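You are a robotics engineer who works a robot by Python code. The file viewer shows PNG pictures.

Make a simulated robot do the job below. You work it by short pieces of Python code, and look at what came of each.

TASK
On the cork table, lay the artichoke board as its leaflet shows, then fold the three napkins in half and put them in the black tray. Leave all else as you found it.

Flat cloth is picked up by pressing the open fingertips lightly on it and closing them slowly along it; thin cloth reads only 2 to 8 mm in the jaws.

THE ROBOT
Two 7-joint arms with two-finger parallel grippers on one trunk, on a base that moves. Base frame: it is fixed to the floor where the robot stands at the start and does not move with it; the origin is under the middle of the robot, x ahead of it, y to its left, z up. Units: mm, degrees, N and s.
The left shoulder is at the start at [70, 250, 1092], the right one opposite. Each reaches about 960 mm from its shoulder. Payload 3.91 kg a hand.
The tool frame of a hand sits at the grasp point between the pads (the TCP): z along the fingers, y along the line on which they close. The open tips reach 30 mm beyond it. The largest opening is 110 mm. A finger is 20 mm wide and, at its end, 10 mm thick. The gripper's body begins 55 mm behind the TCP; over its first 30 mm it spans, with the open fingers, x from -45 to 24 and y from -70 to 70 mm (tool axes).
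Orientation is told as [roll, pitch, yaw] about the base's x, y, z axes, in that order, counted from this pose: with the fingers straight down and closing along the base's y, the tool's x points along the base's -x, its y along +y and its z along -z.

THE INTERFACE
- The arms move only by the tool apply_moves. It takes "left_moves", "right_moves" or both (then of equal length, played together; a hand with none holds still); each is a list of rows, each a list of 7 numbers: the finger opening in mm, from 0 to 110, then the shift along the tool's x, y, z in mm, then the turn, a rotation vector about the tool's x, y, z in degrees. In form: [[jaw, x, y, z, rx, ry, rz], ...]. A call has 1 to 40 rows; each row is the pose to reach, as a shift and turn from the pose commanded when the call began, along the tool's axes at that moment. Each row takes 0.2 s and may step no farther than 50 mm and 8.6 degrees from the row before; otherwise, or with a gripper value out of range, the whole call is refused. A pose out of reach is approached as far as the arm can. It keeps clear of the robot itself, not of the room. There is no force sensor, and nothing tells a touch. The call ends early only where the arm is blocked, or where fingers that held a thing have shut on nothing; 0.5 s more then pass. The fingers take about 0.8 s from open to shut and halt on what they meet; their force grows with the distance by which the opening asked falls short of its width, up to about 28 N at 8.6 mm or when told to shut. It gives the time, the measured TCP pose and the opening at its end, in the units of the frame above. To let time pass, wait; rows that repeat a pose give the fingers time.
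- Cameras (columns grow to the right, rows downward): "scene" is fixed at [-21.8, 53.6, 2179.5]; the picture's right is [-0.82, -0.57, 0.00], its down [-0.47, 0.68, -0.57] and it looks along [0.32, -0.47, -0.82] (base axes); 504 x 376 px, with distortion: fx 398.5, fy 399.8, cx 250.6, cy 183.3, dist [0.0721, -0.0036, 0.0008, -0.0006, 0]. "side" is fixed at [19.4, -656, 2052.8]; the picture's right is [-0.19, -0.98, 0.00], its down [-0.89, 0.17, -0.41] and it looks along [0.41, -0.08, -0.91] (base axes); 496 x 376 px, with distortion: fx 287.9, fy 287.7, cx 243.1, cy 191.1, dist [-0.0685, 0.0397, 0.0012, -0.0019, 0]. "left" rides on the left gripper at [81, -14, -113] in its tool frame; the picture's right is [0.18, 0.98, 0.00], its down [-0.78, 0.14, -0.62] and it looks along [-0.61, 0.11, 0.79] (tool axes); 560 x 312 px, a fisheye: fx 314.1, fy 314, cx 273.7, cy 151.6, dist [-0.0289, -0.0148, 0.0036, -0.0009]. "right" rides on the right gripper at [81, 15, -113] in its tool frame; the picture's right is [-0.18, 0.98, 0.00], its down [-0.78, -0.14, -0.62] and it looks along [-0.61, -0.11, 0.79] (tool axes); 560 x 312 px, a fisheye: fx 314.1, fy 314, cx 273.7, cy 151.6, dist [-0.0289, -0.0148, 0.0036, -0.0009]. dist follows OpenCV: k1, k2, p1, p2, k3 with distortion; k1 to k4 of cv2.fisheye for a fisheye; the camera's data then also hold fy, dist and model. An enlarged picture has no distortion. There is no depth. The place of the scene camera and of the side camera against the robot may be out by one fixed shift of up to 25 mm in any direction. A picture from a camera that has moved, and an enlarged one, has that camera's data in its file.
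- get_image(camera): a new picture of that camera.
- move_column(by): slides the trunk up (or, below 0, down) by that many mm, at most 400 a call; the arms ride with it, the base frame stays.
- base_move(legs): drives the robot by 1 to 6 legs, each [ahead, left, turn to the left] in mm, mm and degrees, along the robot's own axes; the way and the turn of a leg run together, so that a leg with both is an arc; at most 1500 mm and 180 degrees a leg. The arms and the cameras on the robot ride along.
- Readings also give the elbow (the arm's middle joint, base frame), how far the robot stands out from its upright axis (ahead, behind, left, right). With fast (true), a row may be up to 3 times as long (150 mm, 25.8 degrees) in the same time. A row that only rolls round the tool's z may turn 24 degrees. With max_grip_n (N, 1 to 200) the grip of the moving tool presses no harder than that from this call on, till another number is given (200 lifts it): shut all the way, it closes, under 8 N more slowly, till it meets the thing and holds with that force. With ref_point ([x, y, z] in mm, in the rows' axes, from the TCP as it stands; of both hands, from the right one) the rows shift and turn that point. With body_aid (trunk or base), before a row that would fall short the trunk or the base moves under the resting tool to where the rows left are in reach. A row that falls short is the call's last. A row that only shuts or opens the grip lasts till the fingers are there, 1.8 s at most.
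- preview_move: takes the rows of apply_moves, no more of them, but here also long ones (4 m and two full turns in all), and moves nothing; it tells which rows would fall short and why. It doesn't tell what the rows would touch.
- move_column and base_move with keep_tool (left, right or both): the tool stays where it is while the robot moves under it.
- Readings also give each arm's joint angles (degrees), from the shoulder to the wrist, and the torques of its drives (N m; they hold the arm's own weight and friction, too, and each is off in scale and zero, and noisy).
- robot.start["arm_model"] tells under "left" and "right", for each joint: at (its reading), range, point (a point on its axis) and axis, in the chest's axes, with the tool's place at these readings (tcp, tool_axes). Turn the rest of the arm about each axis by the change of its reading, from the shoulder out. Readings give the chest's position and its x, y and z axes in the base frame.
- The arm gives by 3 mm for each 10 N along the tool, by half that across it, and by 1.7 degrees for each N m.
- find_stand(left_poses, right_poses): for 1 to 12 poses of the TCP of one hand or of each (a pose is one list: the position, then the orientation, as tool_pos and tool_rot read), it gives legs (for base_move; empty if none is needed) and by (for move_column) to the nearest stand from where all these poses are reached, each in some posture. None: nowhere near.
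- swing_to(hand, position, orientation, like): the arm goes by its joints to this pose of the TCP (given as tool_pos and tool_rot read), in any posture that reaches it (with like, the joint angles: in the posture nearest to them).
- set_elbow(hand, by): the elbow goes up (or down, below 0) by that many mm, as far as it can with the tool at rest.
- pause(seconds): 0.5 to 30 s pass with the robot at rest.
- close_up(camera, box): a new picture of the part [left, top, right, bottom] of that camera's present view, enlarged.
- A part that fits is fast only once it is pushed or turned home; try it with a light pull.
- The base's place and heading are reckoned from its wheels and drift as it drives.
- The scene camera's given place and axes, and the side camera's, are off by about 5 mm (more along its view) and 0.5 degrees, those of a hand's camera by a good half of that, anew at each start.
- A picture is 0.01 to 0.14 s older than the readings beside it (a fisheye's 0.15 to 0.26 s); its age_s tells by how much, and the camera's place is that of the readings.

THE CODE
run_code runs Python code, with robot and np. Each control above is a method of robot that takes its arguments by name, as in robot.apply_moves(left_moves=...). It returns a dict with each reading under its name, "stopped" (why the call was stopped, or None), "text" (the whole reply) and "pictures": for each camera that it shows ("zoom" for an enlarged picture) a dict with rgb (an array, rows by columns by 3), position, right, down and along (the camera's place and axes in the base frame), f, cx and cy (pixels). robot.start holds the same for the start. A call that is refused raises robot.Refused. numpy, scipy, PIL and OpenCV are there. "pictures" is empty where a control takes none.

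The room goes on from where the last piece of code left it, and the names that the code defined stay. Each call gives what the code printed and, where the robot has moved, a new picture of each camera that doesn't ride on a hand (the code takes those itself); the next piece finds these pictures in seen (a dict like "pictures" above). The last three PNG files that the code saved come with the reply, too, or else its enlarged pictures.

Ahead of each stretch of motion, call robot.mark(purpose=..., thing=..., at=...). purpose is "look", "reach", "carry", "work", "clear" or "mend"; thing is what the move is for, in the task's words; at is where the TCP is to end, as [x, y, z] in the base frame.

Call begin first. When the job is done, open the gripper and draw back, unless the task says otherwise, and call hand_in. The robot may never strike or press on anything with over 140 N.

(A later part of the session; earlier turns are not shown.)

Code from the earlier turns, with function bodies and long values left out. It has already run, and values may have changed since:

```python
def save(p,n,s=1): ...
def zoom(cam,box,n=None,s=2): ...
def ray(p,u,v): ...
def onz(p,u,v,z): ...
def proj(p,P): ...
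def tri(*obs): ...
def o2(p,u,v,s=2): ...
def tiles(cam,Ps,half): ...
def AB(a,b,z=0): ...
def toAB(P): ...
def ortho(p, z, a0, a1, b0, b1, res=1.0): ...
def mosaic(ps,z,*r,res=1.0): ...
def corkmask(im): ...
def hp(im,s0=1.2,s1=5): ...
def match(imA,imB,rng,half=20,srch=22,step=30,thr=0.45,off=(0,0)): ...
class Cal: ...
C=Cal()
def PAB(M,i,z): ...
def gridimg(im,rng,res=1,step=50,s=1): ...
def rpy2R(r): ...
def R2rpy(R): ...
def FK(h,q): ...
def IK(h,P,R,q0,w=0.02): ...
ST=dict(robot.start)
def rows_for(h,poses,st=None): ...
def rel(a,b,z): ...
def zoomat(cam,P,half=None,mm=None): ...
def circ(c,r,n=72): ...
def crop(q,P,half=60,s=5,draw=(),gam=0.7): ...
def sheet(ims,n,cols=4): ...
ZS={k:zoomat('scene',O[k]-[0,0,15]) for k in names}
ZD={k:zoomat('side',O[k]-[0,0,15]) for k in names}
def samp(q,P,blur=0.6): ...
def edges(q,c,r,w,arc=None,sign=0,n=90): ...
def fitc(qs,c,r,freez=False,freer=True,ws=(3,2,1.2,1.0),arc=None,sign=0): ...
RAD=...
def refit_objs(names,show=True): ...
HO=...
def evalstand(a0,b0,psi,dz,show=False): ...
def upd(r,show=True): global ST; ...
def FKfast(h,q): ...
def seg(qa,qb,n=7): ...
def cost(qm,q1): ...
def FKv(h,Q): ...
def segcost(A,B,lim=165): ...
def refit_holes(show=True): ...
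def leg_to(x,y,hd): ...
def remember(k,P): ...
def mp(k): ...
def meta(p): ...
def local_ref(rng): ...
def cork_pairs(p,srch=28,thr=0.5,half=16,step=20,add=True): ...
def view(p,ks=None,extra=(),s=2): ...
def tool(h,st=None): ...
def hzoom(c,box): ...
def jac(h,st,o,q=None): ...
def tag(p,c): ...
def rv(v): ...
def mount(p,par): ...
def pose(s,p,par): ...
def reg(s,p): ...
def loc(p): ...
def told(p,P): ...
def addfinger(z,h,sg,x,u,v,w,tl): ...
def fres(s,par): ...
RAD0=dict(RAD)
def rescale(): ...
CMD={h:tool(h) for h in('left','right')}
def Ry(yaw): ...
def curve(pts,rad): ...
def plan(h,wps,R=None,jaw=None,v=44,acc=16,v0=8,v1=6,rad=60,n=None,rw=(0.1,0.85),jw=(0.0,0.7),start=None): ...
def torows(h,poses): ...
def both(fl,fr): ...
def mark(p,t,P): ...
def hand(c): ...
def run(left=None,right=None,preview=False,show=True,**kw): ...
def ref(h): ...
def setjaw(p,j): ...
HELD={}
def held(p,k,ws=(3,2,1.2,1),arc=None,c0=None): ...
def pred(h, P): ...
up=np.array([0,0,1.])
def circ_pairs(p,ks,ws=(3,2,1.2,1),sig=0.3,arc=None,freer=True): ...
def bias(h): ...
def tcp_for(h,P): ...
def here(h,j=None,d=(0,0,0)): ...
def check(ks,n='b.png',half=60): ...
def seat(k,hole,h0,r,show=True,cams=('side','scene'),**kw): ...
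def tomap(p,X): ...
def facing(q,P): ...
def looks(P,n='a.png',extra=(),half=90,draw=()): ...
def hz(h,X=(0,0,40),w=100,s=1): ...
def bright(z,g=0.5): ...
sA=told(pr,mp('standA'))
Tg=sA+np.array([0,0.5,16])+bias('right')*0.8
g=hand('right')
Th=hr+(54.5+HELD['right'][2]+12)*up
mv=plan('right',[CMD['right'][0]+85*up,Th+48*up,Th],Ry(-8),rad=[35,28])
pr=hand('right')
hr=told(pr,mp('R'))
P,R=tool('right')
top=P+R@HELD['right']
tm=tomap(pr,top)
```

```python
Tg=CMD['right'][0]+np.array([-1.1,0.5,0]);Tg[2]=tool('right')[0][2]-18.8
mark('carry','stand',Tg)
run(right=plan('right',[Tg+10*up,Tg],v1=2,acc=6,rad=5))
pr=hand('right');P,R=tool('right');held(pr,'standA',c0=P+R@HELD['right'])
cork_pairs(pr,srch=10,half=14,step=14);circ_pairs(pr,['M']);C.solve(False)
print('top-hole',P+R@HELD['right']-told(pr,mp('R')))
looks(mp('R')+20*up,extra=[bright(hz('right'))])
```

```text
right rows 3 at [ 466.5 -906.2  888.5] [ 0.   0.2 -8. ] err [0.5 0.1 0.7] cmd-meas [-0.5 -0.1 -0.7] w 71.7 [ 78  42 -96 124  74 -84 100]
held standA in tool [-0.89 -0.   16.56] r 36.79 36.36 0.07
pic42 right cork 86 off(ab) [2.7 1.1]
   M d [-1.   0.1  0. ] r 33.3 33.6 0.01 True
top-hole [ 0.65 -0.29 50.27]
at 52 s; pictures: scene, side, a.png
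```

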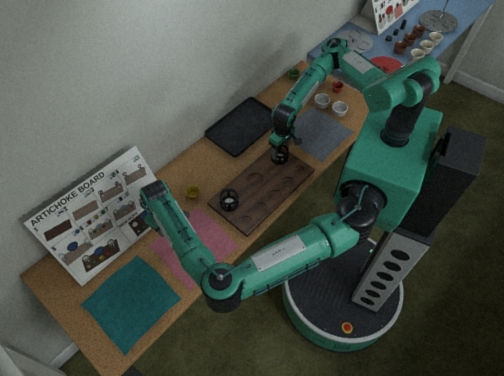

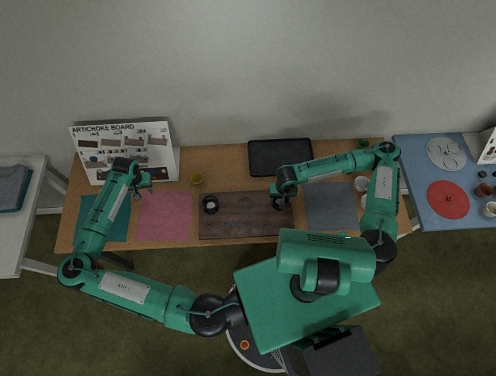

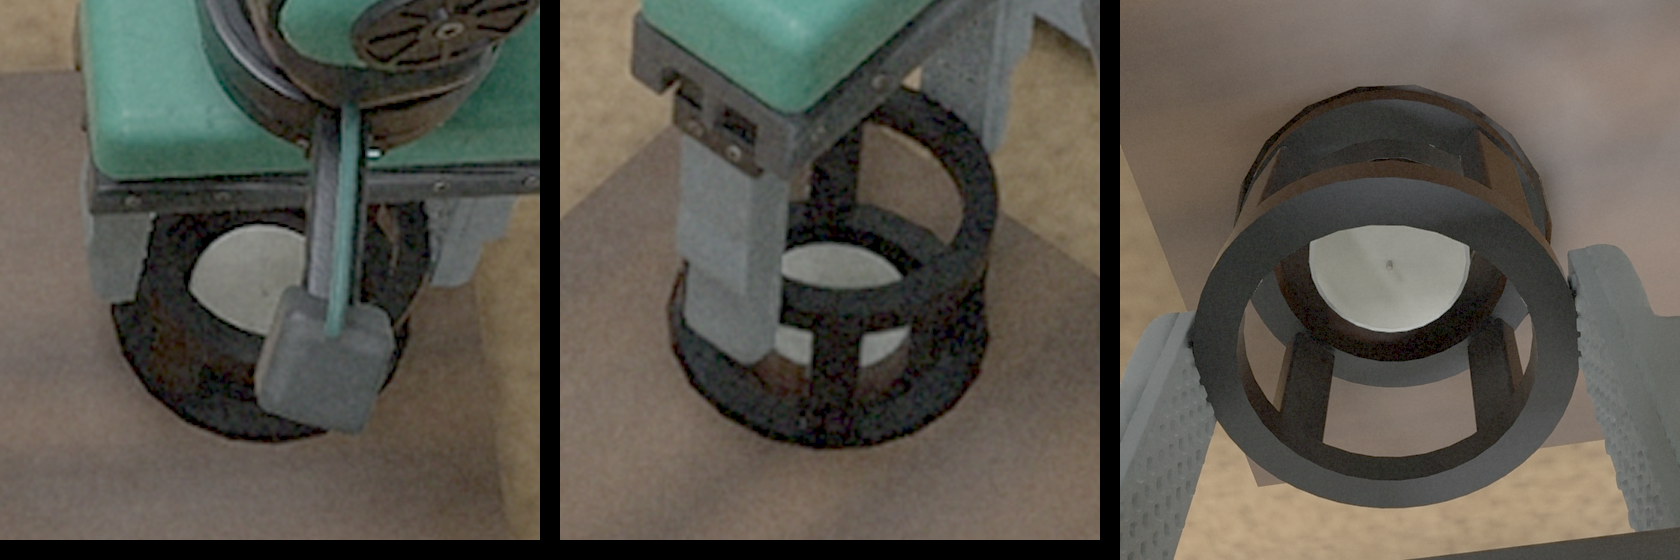

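```python
mark('clear','stand',CMD['right'][0]+50*up)
run(right=[here('right',0,(0,0,-1.5)),here('right',88,(0,0,-1.5))])
d2=pred('right',mp('dish2'))
mark('reach','white dish',d2+12*up)
mv=plan('right',[CMD['right'][0]+62*up,d2+105*up,d2+58*up],Ry(-8),90,rad=[35,28])
if run(right=mv,preview=True): run(right=mv)
pr=hand('right');cork_pairs(pr,srch=10);circ_pairs(pr,['dish2'])
C.solve(False);rescale()
d2=told(pr,mp('dish2'));print(d2,C.zt,fitc([loc(pr)],d2,RAD['dish2']))
sheet([view(pr)],'a.png')
ims=seat('stand','R',48.5,RAD['standB'])
D=mp('dish2');hd=D[2]-C.zt;print(hd)
ims+=[crop(C.fix(zoomat(c,D)),D-20*up,70,3,[circ(D-hd*up,RAD['dish2'],24)],0.6) for c in('side','scene')]
sheet(ims,'b.png')
```

```text
right rows 2 at [ 465.9 -907.6  887.1] [ 0.   0.2 -8. ] err [-0.1 -1.3  0.8] cmd-meas [ 0.1  1.3 -0.8] w 87.7 [ 78  43 -96 124  74 -84  99]
preview 14 every row is in reach
right rows 14 at [  392.6 -1307.8   897.8] [ 0.1  0.  -7.9] err [ 0.2 -0.5 -0.4] cmd-meas [-0.2  0.5  0.4] w 90.7 [  79  107 -101  127   80  -71   38]
pic45 right cork 18 off(ab) [-0.4 -0.4]
   dish2 d [0.5 0.1 0. ] r 35.9 35.9 0.01 True
[  392.88 -1307.21   840.08] 802.1914723118322 (array([  393.02, -1307.31,   840.08]), np.float64(35.9448398412977), 0.006376845459984928)
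stand in R offset [-0.3  0.3 49.1] r 36.3 0.01
37.111385054677044
at 56 s; pictures: scene, side, a.png, b.png
```

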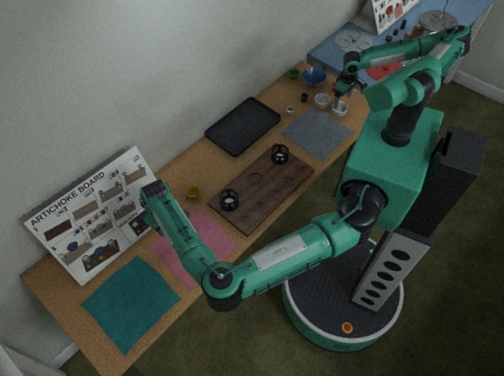

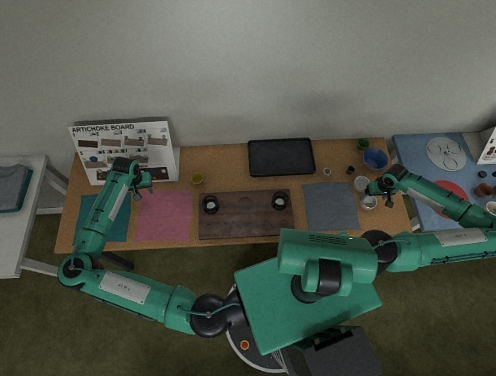

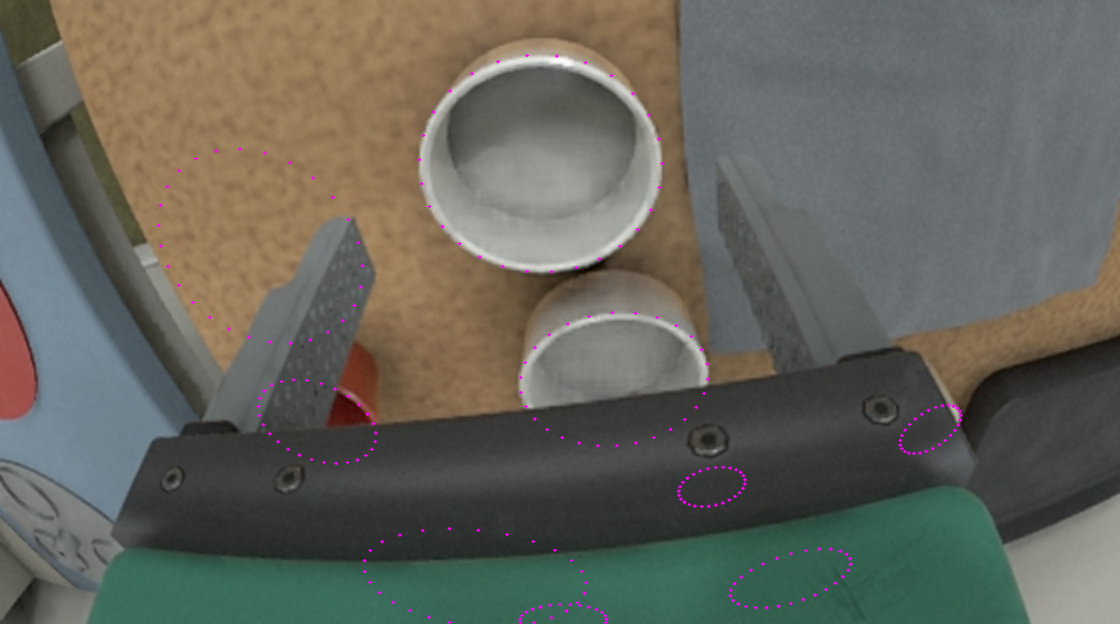

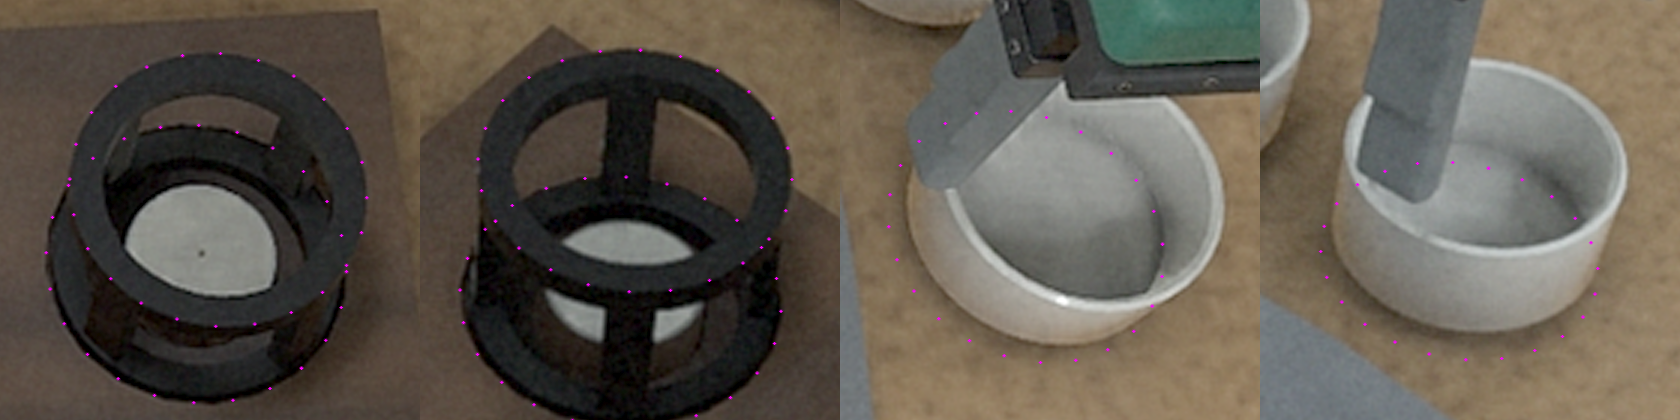

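```python
def addmap(k,P,r): remember(k,P);RAD[k]=r;RAD0[k]=r/rescale()
for k,h_ in(('SL','L'),('SR','R')):
    P=mp(h_)+49*up;c,r_,e=fitc([C.fix(zoomat(c,P)) for c in('side','scene')],P,36.3,freez=True);addmap(k,c,r_);print(k,c-mp(h_),r_)
    ci,ri,e=fitc([C.fix(zoomat(c,P)) for c in('side','scene')],c,28,ws=(2,1.5,1));print(' inner',ci-c,ri)
Tg=d2+np.array([0,0,13])+bias('right')*0.8
mark('reach','white dish',Tg)
run(right=setjaw(plan('right',[Tg],jaw=88,v1=3),0),max_grip_n=20)
g=hand('right');cork_pairs(g,srch=10);C.solve(False);held(g,'dish2')
assert 66<ST['right_gripper_width']<76
sl=pred('right',mp('SL'));Th=sl+(37.1+HELD['right'][2]+8)*up
mark('carry','white dish',Th-17*up)
mv=plan('right',[CMD['right'][0]+112*up,Th+38*up,Th],Ry(15),rad=[60,20],rw=(0.15,0.85))
print(min(p[1][2] for p in mv if abs(toAB(p[1])[1]+855)<90)-HELD['right'][2]-37-mp('SR')[2])
if run(right=mv,preview=True): run(right=mv)
pr=hand('right');sheet([view(pr,list(HO)+['SL','SR'])],'a.png')
pl=hand('left');sheet([view(pl,['SL'])],'b.png')
```

```text
SL [ 0.06 -1.16 48.74] 36.33454438547525
 inner [ 0.02 -0.02  0.  ] 28.1969034587576
SR [-0.07  0.06 48.81] 36.31360502287956
 inner [-0.13 -0.07  0.  ] 28.23900101507528
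right rows 4 at [  392.6 -1307.    853.5] [ 0.2  0.  -8. ] err [-0.1 -0.2  0.4] cmd-meas [ 0.1  0.2 -0.4] w 70.7 [  75  104 -105  125   75  -64   40]
pic46 right cork 13 off(ab) [ 0.1 -0.2]
held dish2 in tool [ 0.51  0.32 13.26] r 35.87 35.9 0.08
45.93616833953172
preview 21 every row is in reach
right rows 21 at [ 508.  -602.8  931.7] [-0.1 -0.1 14.7] err [ 0.8 -0.8  1.2] cmd-meas [-0.8  0.8 -1.2] w 70.7 [ 83  -2 -92  82  83 -87  79]
at 64 s; pictures: scene, side, a.png, b.png
```

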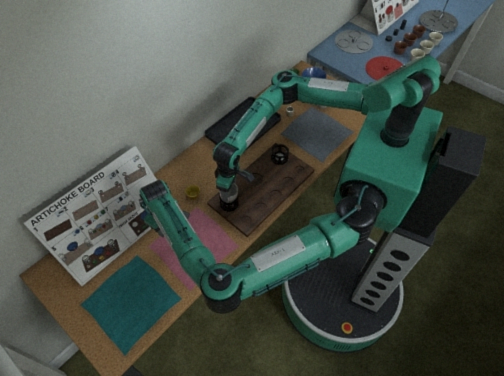

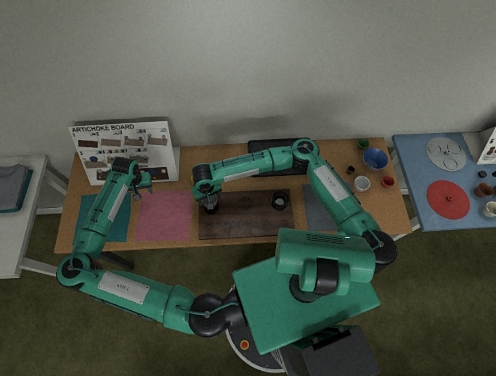

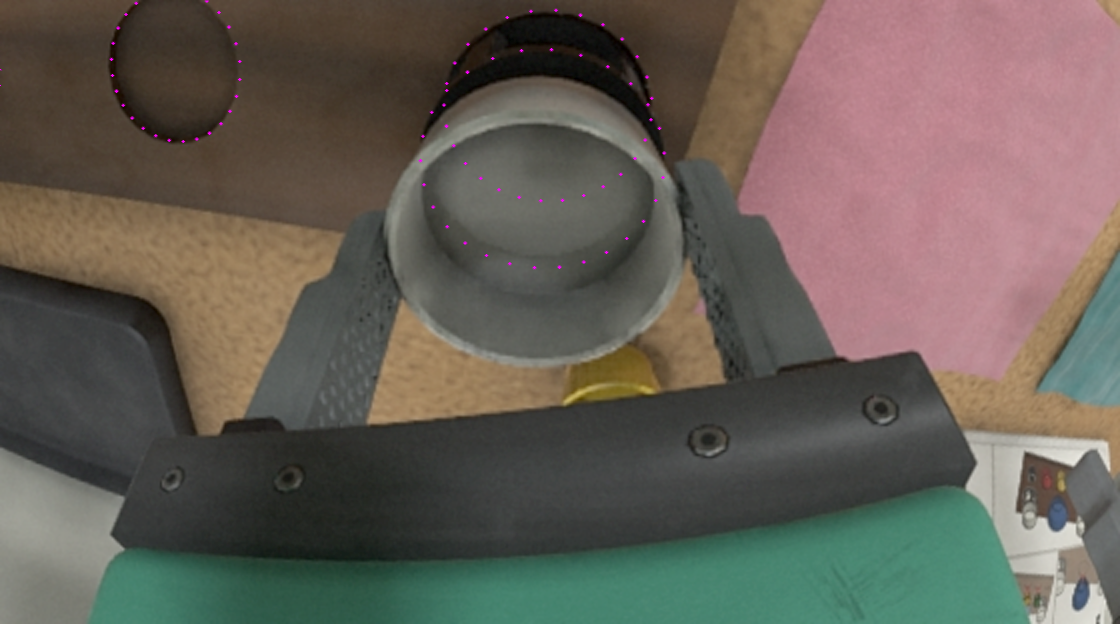

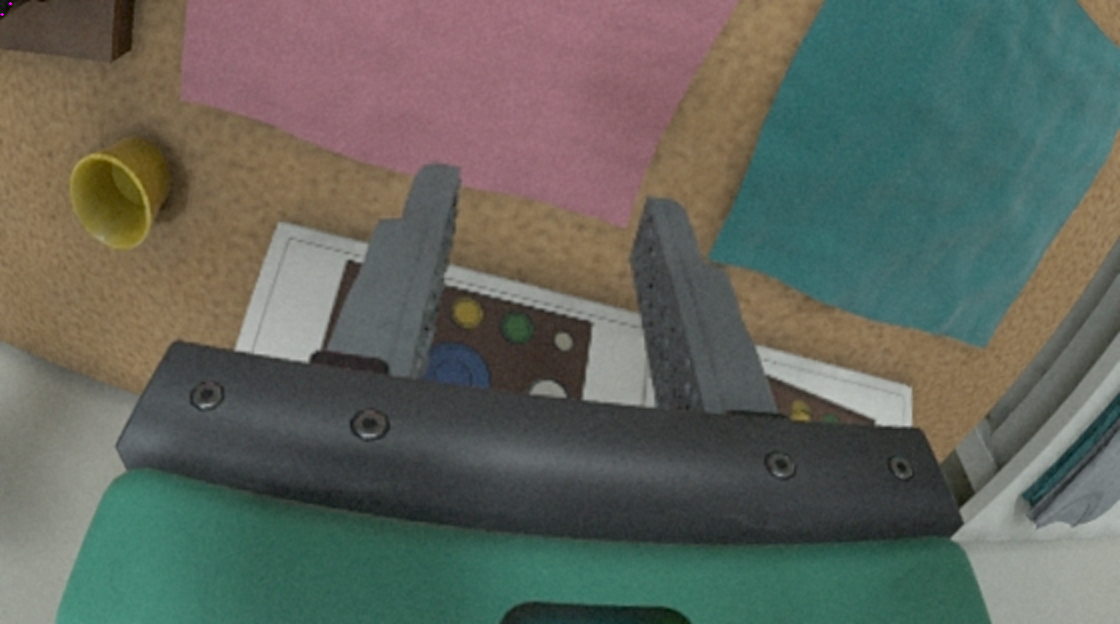

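```python
def measure(h,k,tgt,circles=(),arcs={},Hobj=None,arc=None):
    p=hand(h);cork_pairs(p,srch=10,half=14,step=14)
    for c in circles: circ_pairs(p,[c],arc=arcs.get(c))
    C.solve(False);rescale()
    t=told(p,mp(tgt));P,R=tool(h);held(p,k,c0=P+R@HELD[h],arc=arc);top=P+R@HELD[h]
    print('target',t,'top-target',(top-t).round(2));return p,t,top,tomap(p,top)
def fixed_top(k,tm,tgt,arcs,freez=True,r=None,sign=0,ws=(2.5,1.5,1)):
    qs=[C.fix(zoomat(c,tm-20*up)) for c in('side','scene')]
    c,r_,e=fitc(qs,tm,r or RAD[k],freez=freez,freer=False,arc=arcs,ws=ws,sign=sign);print('fixed: top-target',(c-mp(tgt)).round(2),round(e,2))
    return c,[crop(q,tm-20*up,90,3,[circ(c,r_,36),circ(mp(tgt),RAD[tgt],24)],0.6) for q in qs]
pr,sl,top,tm=measure('right','dish2','SL',['L','M'],{'L':(130,270)})
c,ims=fixed_top('dish2',tm,'SL',[(90,300),(150,330)])
sheet(ims+[bright(hz('right'))],'a.png')
```

```text
pic49 right cork 54 off(ab) [-1.2  1.3]
   L d [ 1.3 -0.2  0. ] r 38.5 38.1 0.08 True
   M d [ 0.5 -1.5  0. ] r 33.8 33.6 0.01 True
held dish2 in tool [ 0.25  0.13 13.26] r 36.06 35.9 0.1
target [ 507.59 -602.34  873.21] top-target [ 0.16 -0.41 45.24]
fixed: top-target [ 0.11 -1.38 44.96] 0.09
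at 64 s; pictures: a.png
```

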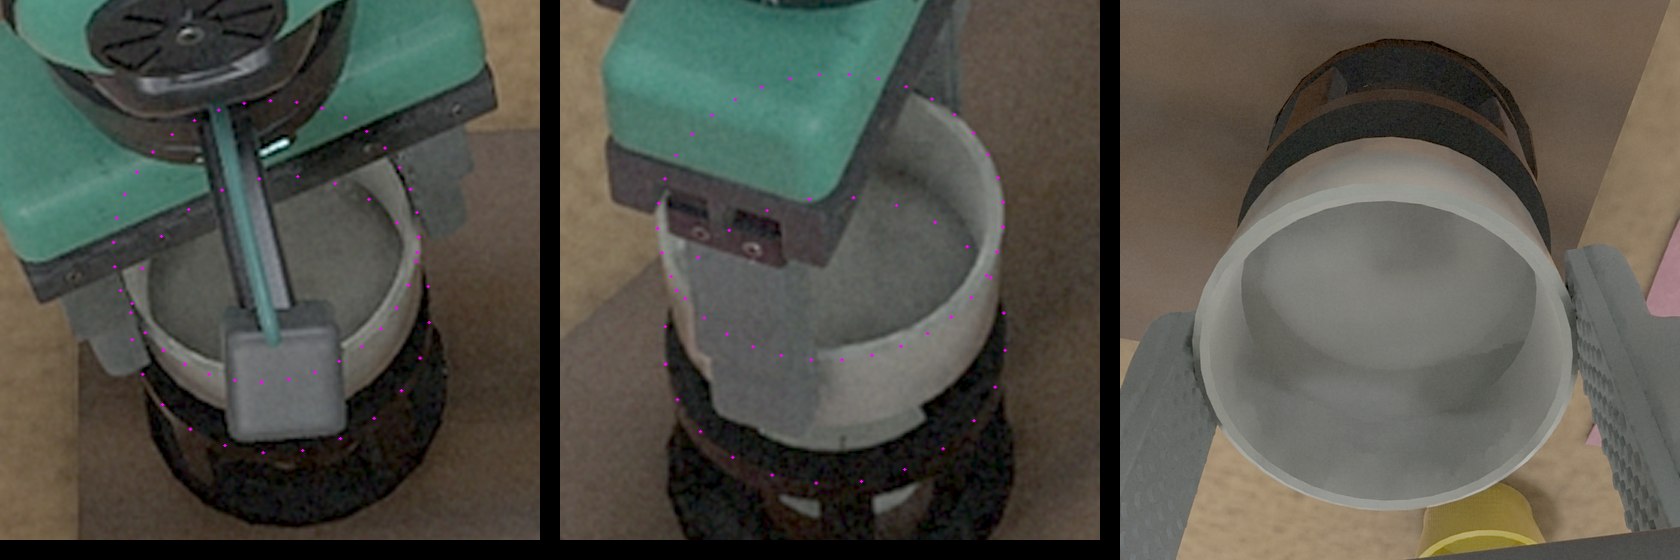

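```python
Tg=CMD['right'][0]+np.array([-0.1,1.5,0]);Tg[2]=tool('right')[0][2]-17.5
mark('carry','white dish',Tg)
run(right=plan('right',[Tg+10*up,Tg],v1=2,acc=5,rad=5));print(ST['right_joint torques'])
pr,sl,top,tm=measure('right','dish2','SL',['M'])
c,ims=fixed_top('dish2',tm,'SL',[(90,300),(150,330)])
sheet(ims+[bright(hz('right'))],'a.png')
```

```text
right rows 3 at [ 508.  -601.   916.6] [ 0.1 -0.2 15. ] err [ 0.9 -0.5  2.4] cmd-meas [-0.9  0.5 -2.4] w 70.7 [ 82  -2 -93  82  82 -86  78]
[22.57, -0.62, 6.22, 0.59, 0.37, -0.34, -0.12]
pic52 right cork 43 off(ab) [-1.5 -1.2]
   M d [ 1.3 -0.   0. ] r 33.6 33.6 0.01 True
held dish2 in tool [ 0.74  0.53 13.26] r 35.92 35.9 0.17
target [ 508.14 -601.43  872.53] top-target [-0.95  0.78 30.82]
fixed: top-target [ 0.19  0.19 29.38] 0.09
at 65 s; pictures: scene, side, a.png
```

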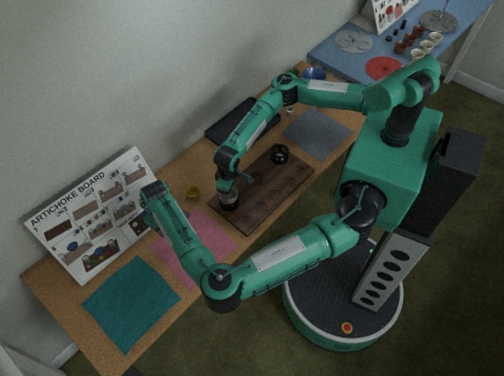

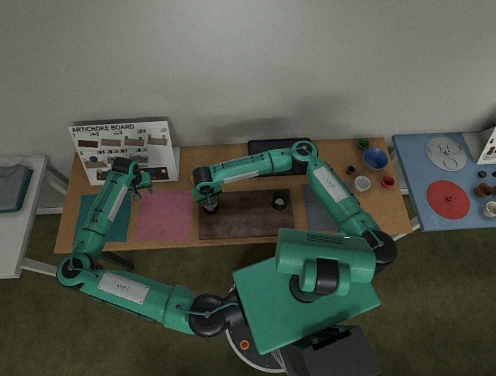

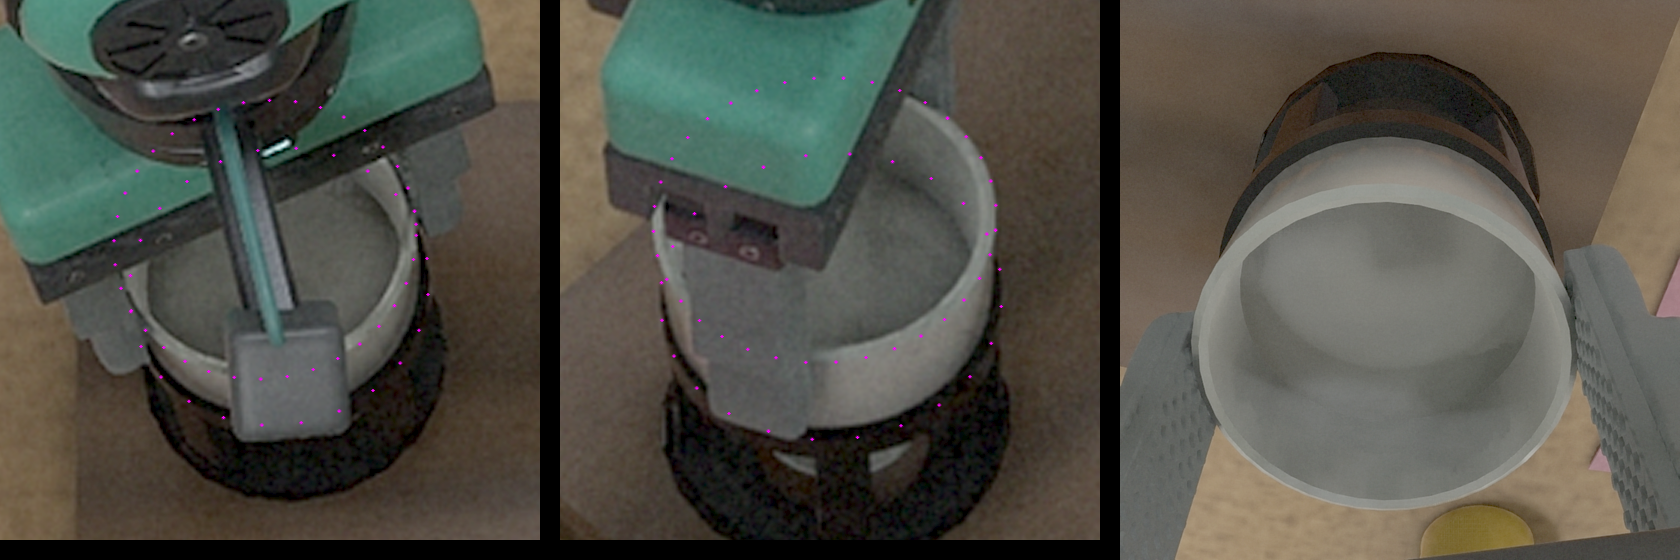

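```python
mark('clear','white dish',CMD['right'][0]+50*up)
run(right=[here('right',86,(0,0,1.0))])
d1=pred('right',mp('dish1'))
mark('reach','white dish',d1+13*up)
mv=plan('right',[CMD['right'][0]+62*up,d1+110*up,d1+58*up],Ry(-8),88,rad=[30,28],rw=(0.15,0.85))
if run(right=mv,preview=True): run(right=mv)
pr=hand('right');cork_pairs(pr,srch=10);circ_pairs(pr,['dish1'])
C.solve(False);rescale()
d1=told(pr,mp('dish1'));print(d1,C.zt,fitc([loc(pr)],d1,RAD['dish1']))
sheet([view(pr)],'a.png')
sheet(seat('dish','SL',29.5,RAD['dish1']),'b.png')
```

```text
right rows 1 at [ 507.9 -601.3  916.5] [ 0.  -0.2 15. ] err [ 0.8 -0.8  1.3] cmd-meas [-0.8  0.8 -1.3] w 85.8 [ 82  -2 -93  82  82 -86  78]
preview 21 every row is in reach
right rows 21 at [  485.5 -1308.4   899.3] [ 0.1  0.2 -8.1] err [0.5 0.4 1. ] cmd-meas [-0.5 -0.4 -1. ] w 88.6 [ 73  95 -91 115  84 -73  37]
pic55 right cork 10 off(ab) [-0.9 -0.4]
   dish1 d [1.1 0.  0. ] r 36.1 35.8 0.09 True
[  485.66 -1308.48   840.94] 802.1424977334754 (array([  485.87, -1308.56,   840.94]), np.float64(36.01535304462309), 0.08741611669971472)
dish in SL offset [ 0.   0.1 30.2] r 35.9 0.01
at 71 s; pictures: scene, side, a.png, b.png
```

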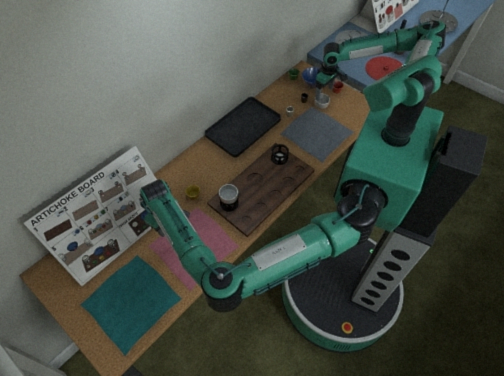

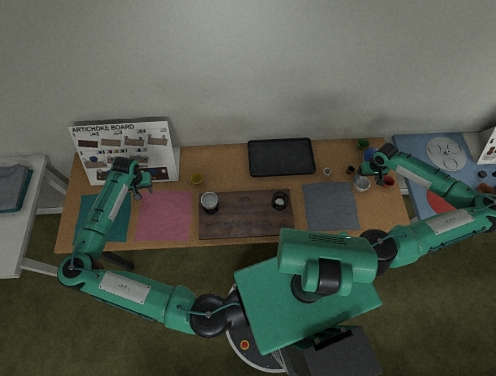

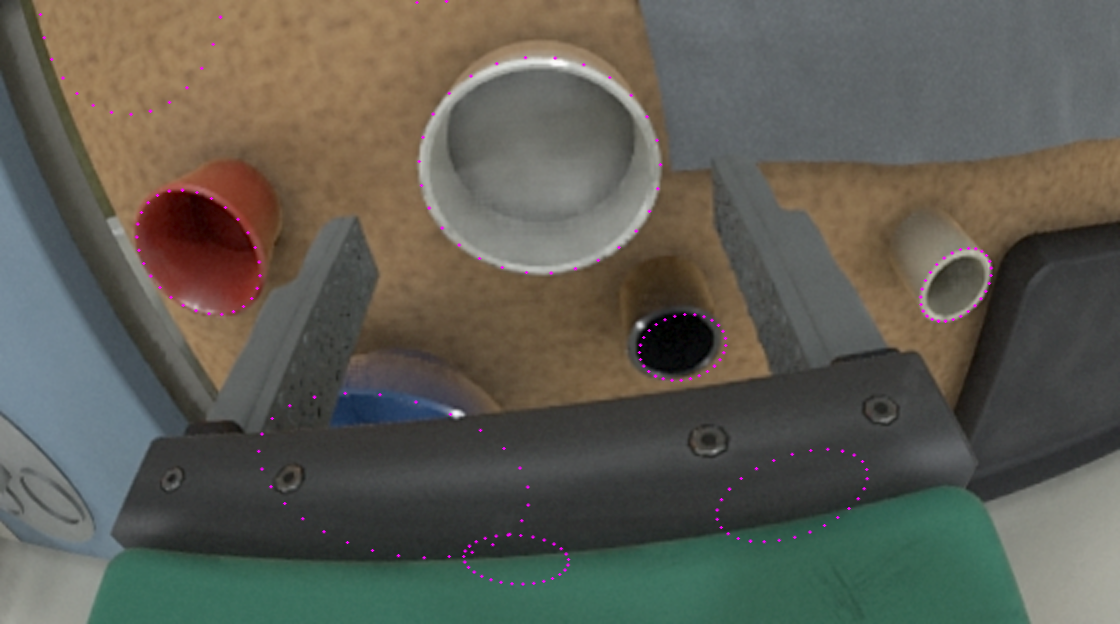

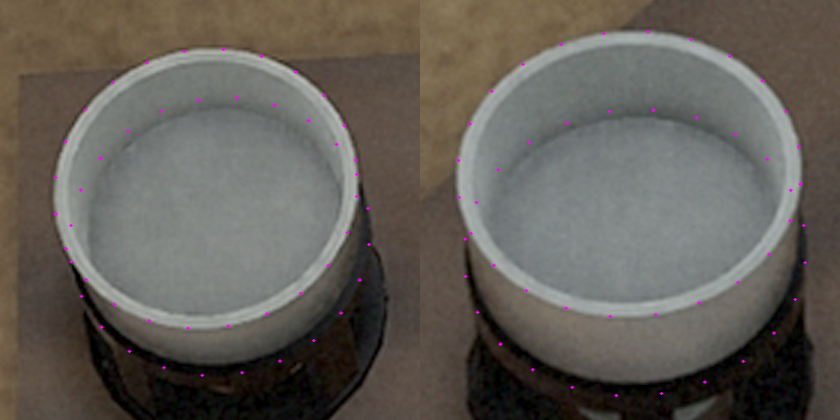

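```python
Tg=d1+np.array([0,0,12.5])+bias('right')*0.8
mark('reach','white dish',Tg)
run(right=setjaw(plan('right',[Tg],jaw=86,v1=3),0),max_grip_n=20)
g=hand('right');cork_pairs(g,srch=10);C.solve(False);held(g,'dish1')
assert 66<ST['right_gripper_width']<76
sr=pred('right',mp('SR'));Th=sr+(37.1+HELD['right'][2]+8)*up
mark('carry','white dish',Th-15*up)
mv=plan('right',[CMD['right'][0]+100*up,Th+40*up,Th],Ry(-8),rad=[60,24])
if run(right=mv,preview=True): run(right=mv)
pr,sr,top,tm=measure('right','dish1','SR',['R','M'],{'R':(110,240)})
c,ims=fixed_top('dish1',tm,'SR',[(120,290),(150,330)])
sheet(ims+[bright(hz('right'))],'a.png')
```

```text
right rows 4 at [  485.9 -1309.4   853.8] [ 0.2  0.  -8.1] err [ 0.6 -0.6  0.4] cmd-meas [-0.6  0.6 -0.4] w 69.8 [ 69  92 -94 112  81 -67  38]
pic56 right cork 7 off(ab) [-0.5  0.2]
held dish1 in tool [-0.02  0.26 13.25] r 35.78 35.85 0.09
preview 14 every row is in reach
right rows 14 at [ 467.3 -908.   931.1] [ 0.1 -0.1 -8.1] err [ 0.3 -1.   0.7] cmd-meas [-0.3  1.  -0.7] w 69.8 [ 81  43 -93 126  79 -87 100]
pic57 right cork 104 off(ab) [ 0.  -0.1]
   R d [ 0.3 -0.5  0. ] r 38.4 38.0 0.09 True
   M d [-0.2  0.2  0. ] r 33.7 33.6 0.06 True
held dish1 in tool [ 0.07  0.23 13.25] r 35.85 35.85 0.11
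target [ 466.62 -907.34  872.38] top-target [ 0.67 -0.41 45.47]
fixed: top-target [ 0.59 -0.92 45.08] 0.1
at 77 s; pictures: scene, side, a.png
```

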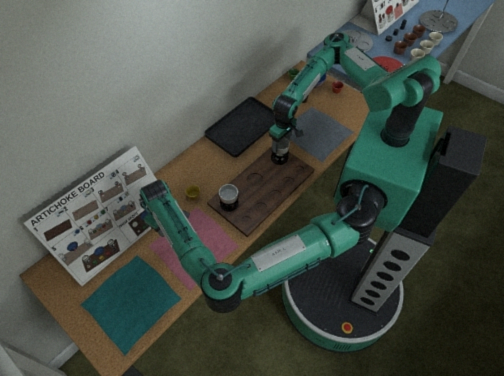

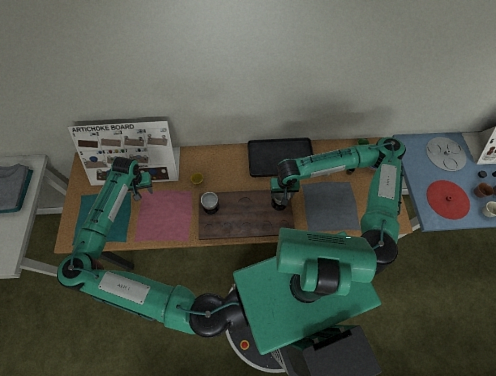

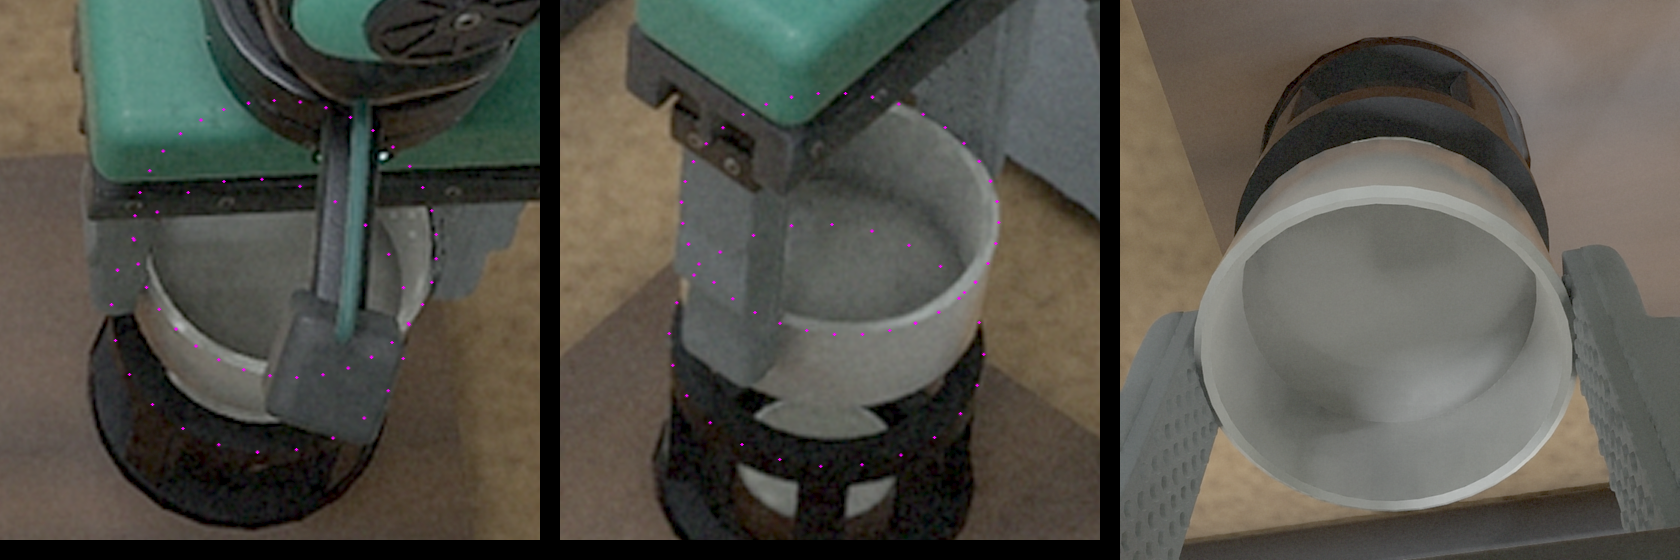

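```python
Tg=CMD['right'][0]+np.array([-0.6,0.7,0]);Tg[2]=tool('right')[0][2]-16.4
mark('carry','white dish',Tg)
run(right=plan('right',[Tg+9*up,Tg],v1=2,acc=5,rad=5))
pr,sr,top,tm=measure('right','dish1','SR',['M'])
c,ims=fixed_top('dish1',tm,'SR',[(120,290),(150,330)])
sheet(ims+[bright(hz('right'))],'a.png')
B=mp('bowl');hb=B[2]-C.zt;print(hb,RAD['bowl'])
qb=[C.fix(zoomat(c,B-25*up)) for c in('scene','side')]
prof=[(0,58.5),(10,55),(20,51),(30,46),(40,39),(hb-8,31),(hb,31)]
sheet([crop(q,B-22*up,95,4,[circ(B-d*up,r,48) for d,r in prof],0.6) for q in qb]+[crop(q,B-22*up,95,4,[],0.6) for q in qb],'b.png',2)
```

```text
right rows 3 at [ 466.8 -906.6  916.5] [ 0.1 -0.1 -8.1] err [ 0.4 -0.3  1.8] cmd-meas [-0.4  0.3 -1.8] w 69.8 [ 80  43 -94 125  77 -86 100]
pic60 right cork 107 off(ab) [1.7 0.7]
   M d [-0.8  0.3  0. ] r 33.4 33.6 0.05 True
held dish1 in tool [ 0.05  0.45 13.25] r 35.74 35.85 0.16
target [ 466.43 -906.3   871.35] top-target [ 0.41  0.17 31.9 ]
fixed: top-target [ 0.29  0.06 30.26] 0.08
55.60716670795591 58.49605087521717
at 78 s; pictures: scene, side, a.png, b.png
```

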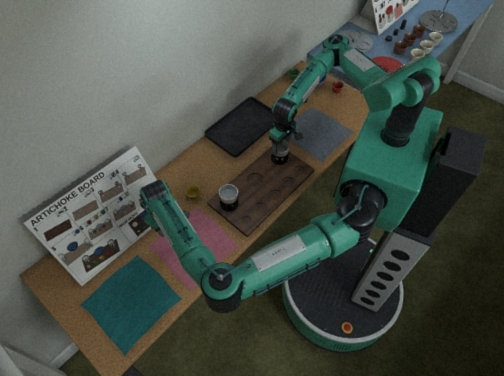

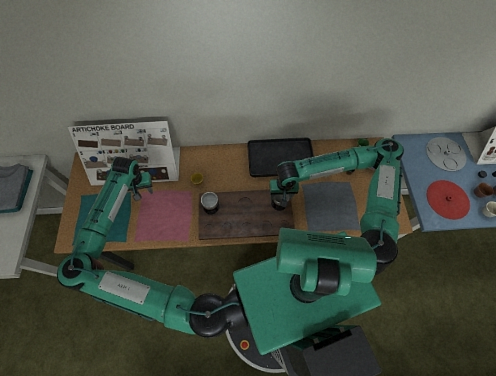

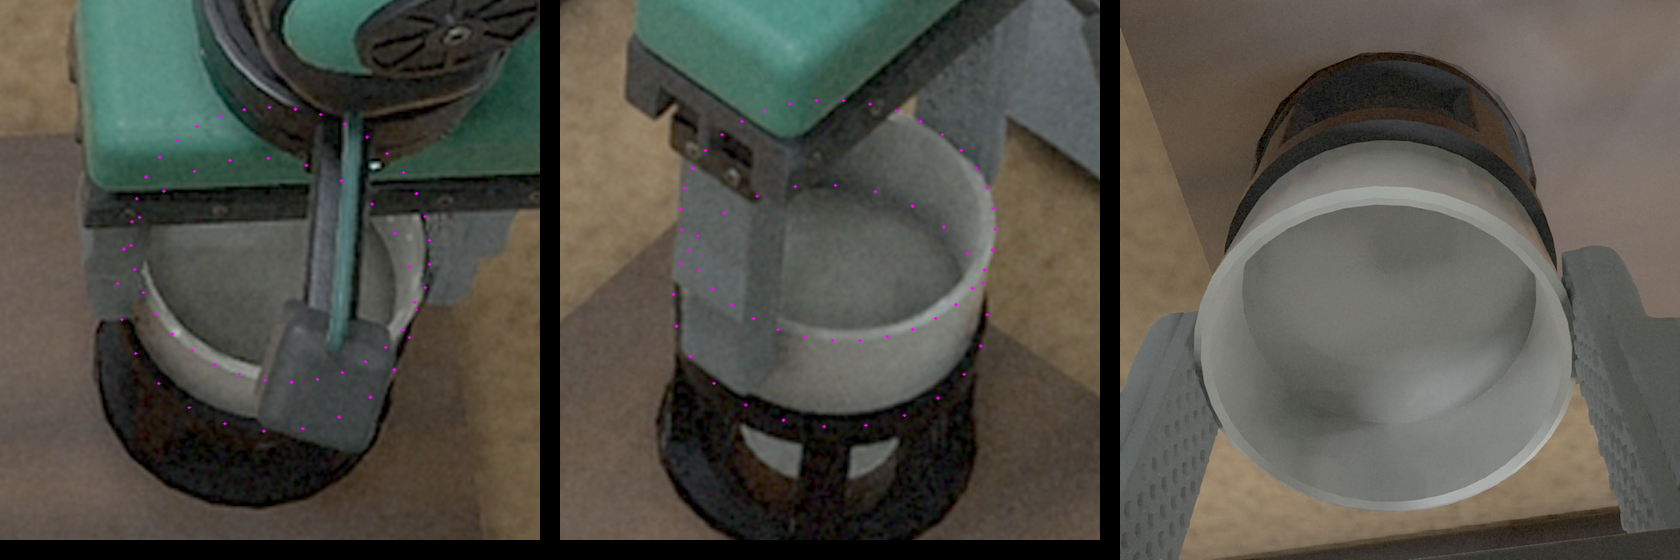

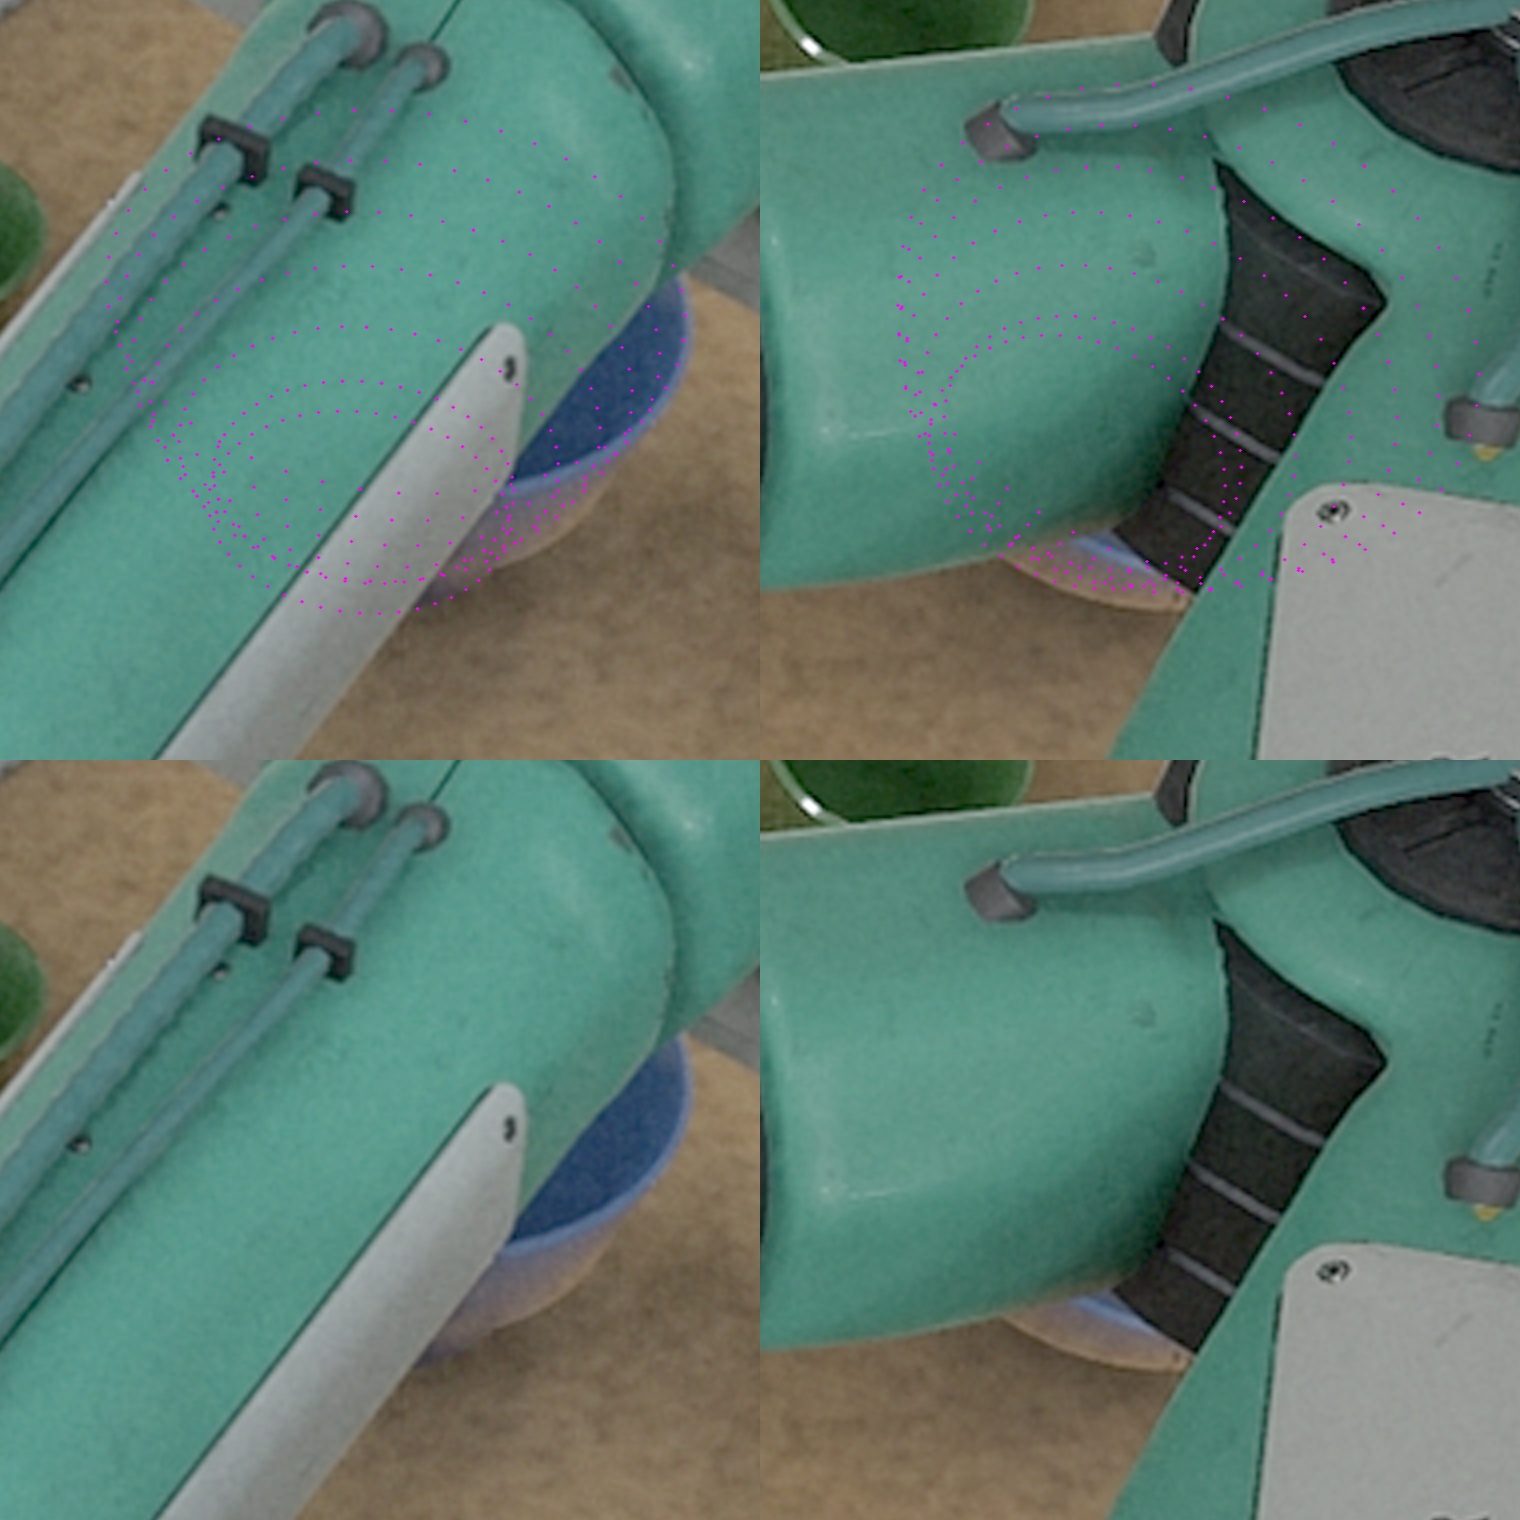

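```python
qb=[C.fix(ZS['bowl']),C.fix(ZD['bowl'])]
prof=[(0,58.5),(10,56),(20,53.5),(30,49),(40,42),(hb-8,32),(hb,32)]
sheet([crop(q,B-22*up,85,5,[circ(B-d*up,r,60) for d,r in prof],0.6) for q in qb]+[crop(q,B-22*up,85,5,[],0.6) for q in qb],'b.png',2)
```

```text
at 78 s; pictures: b.png
```

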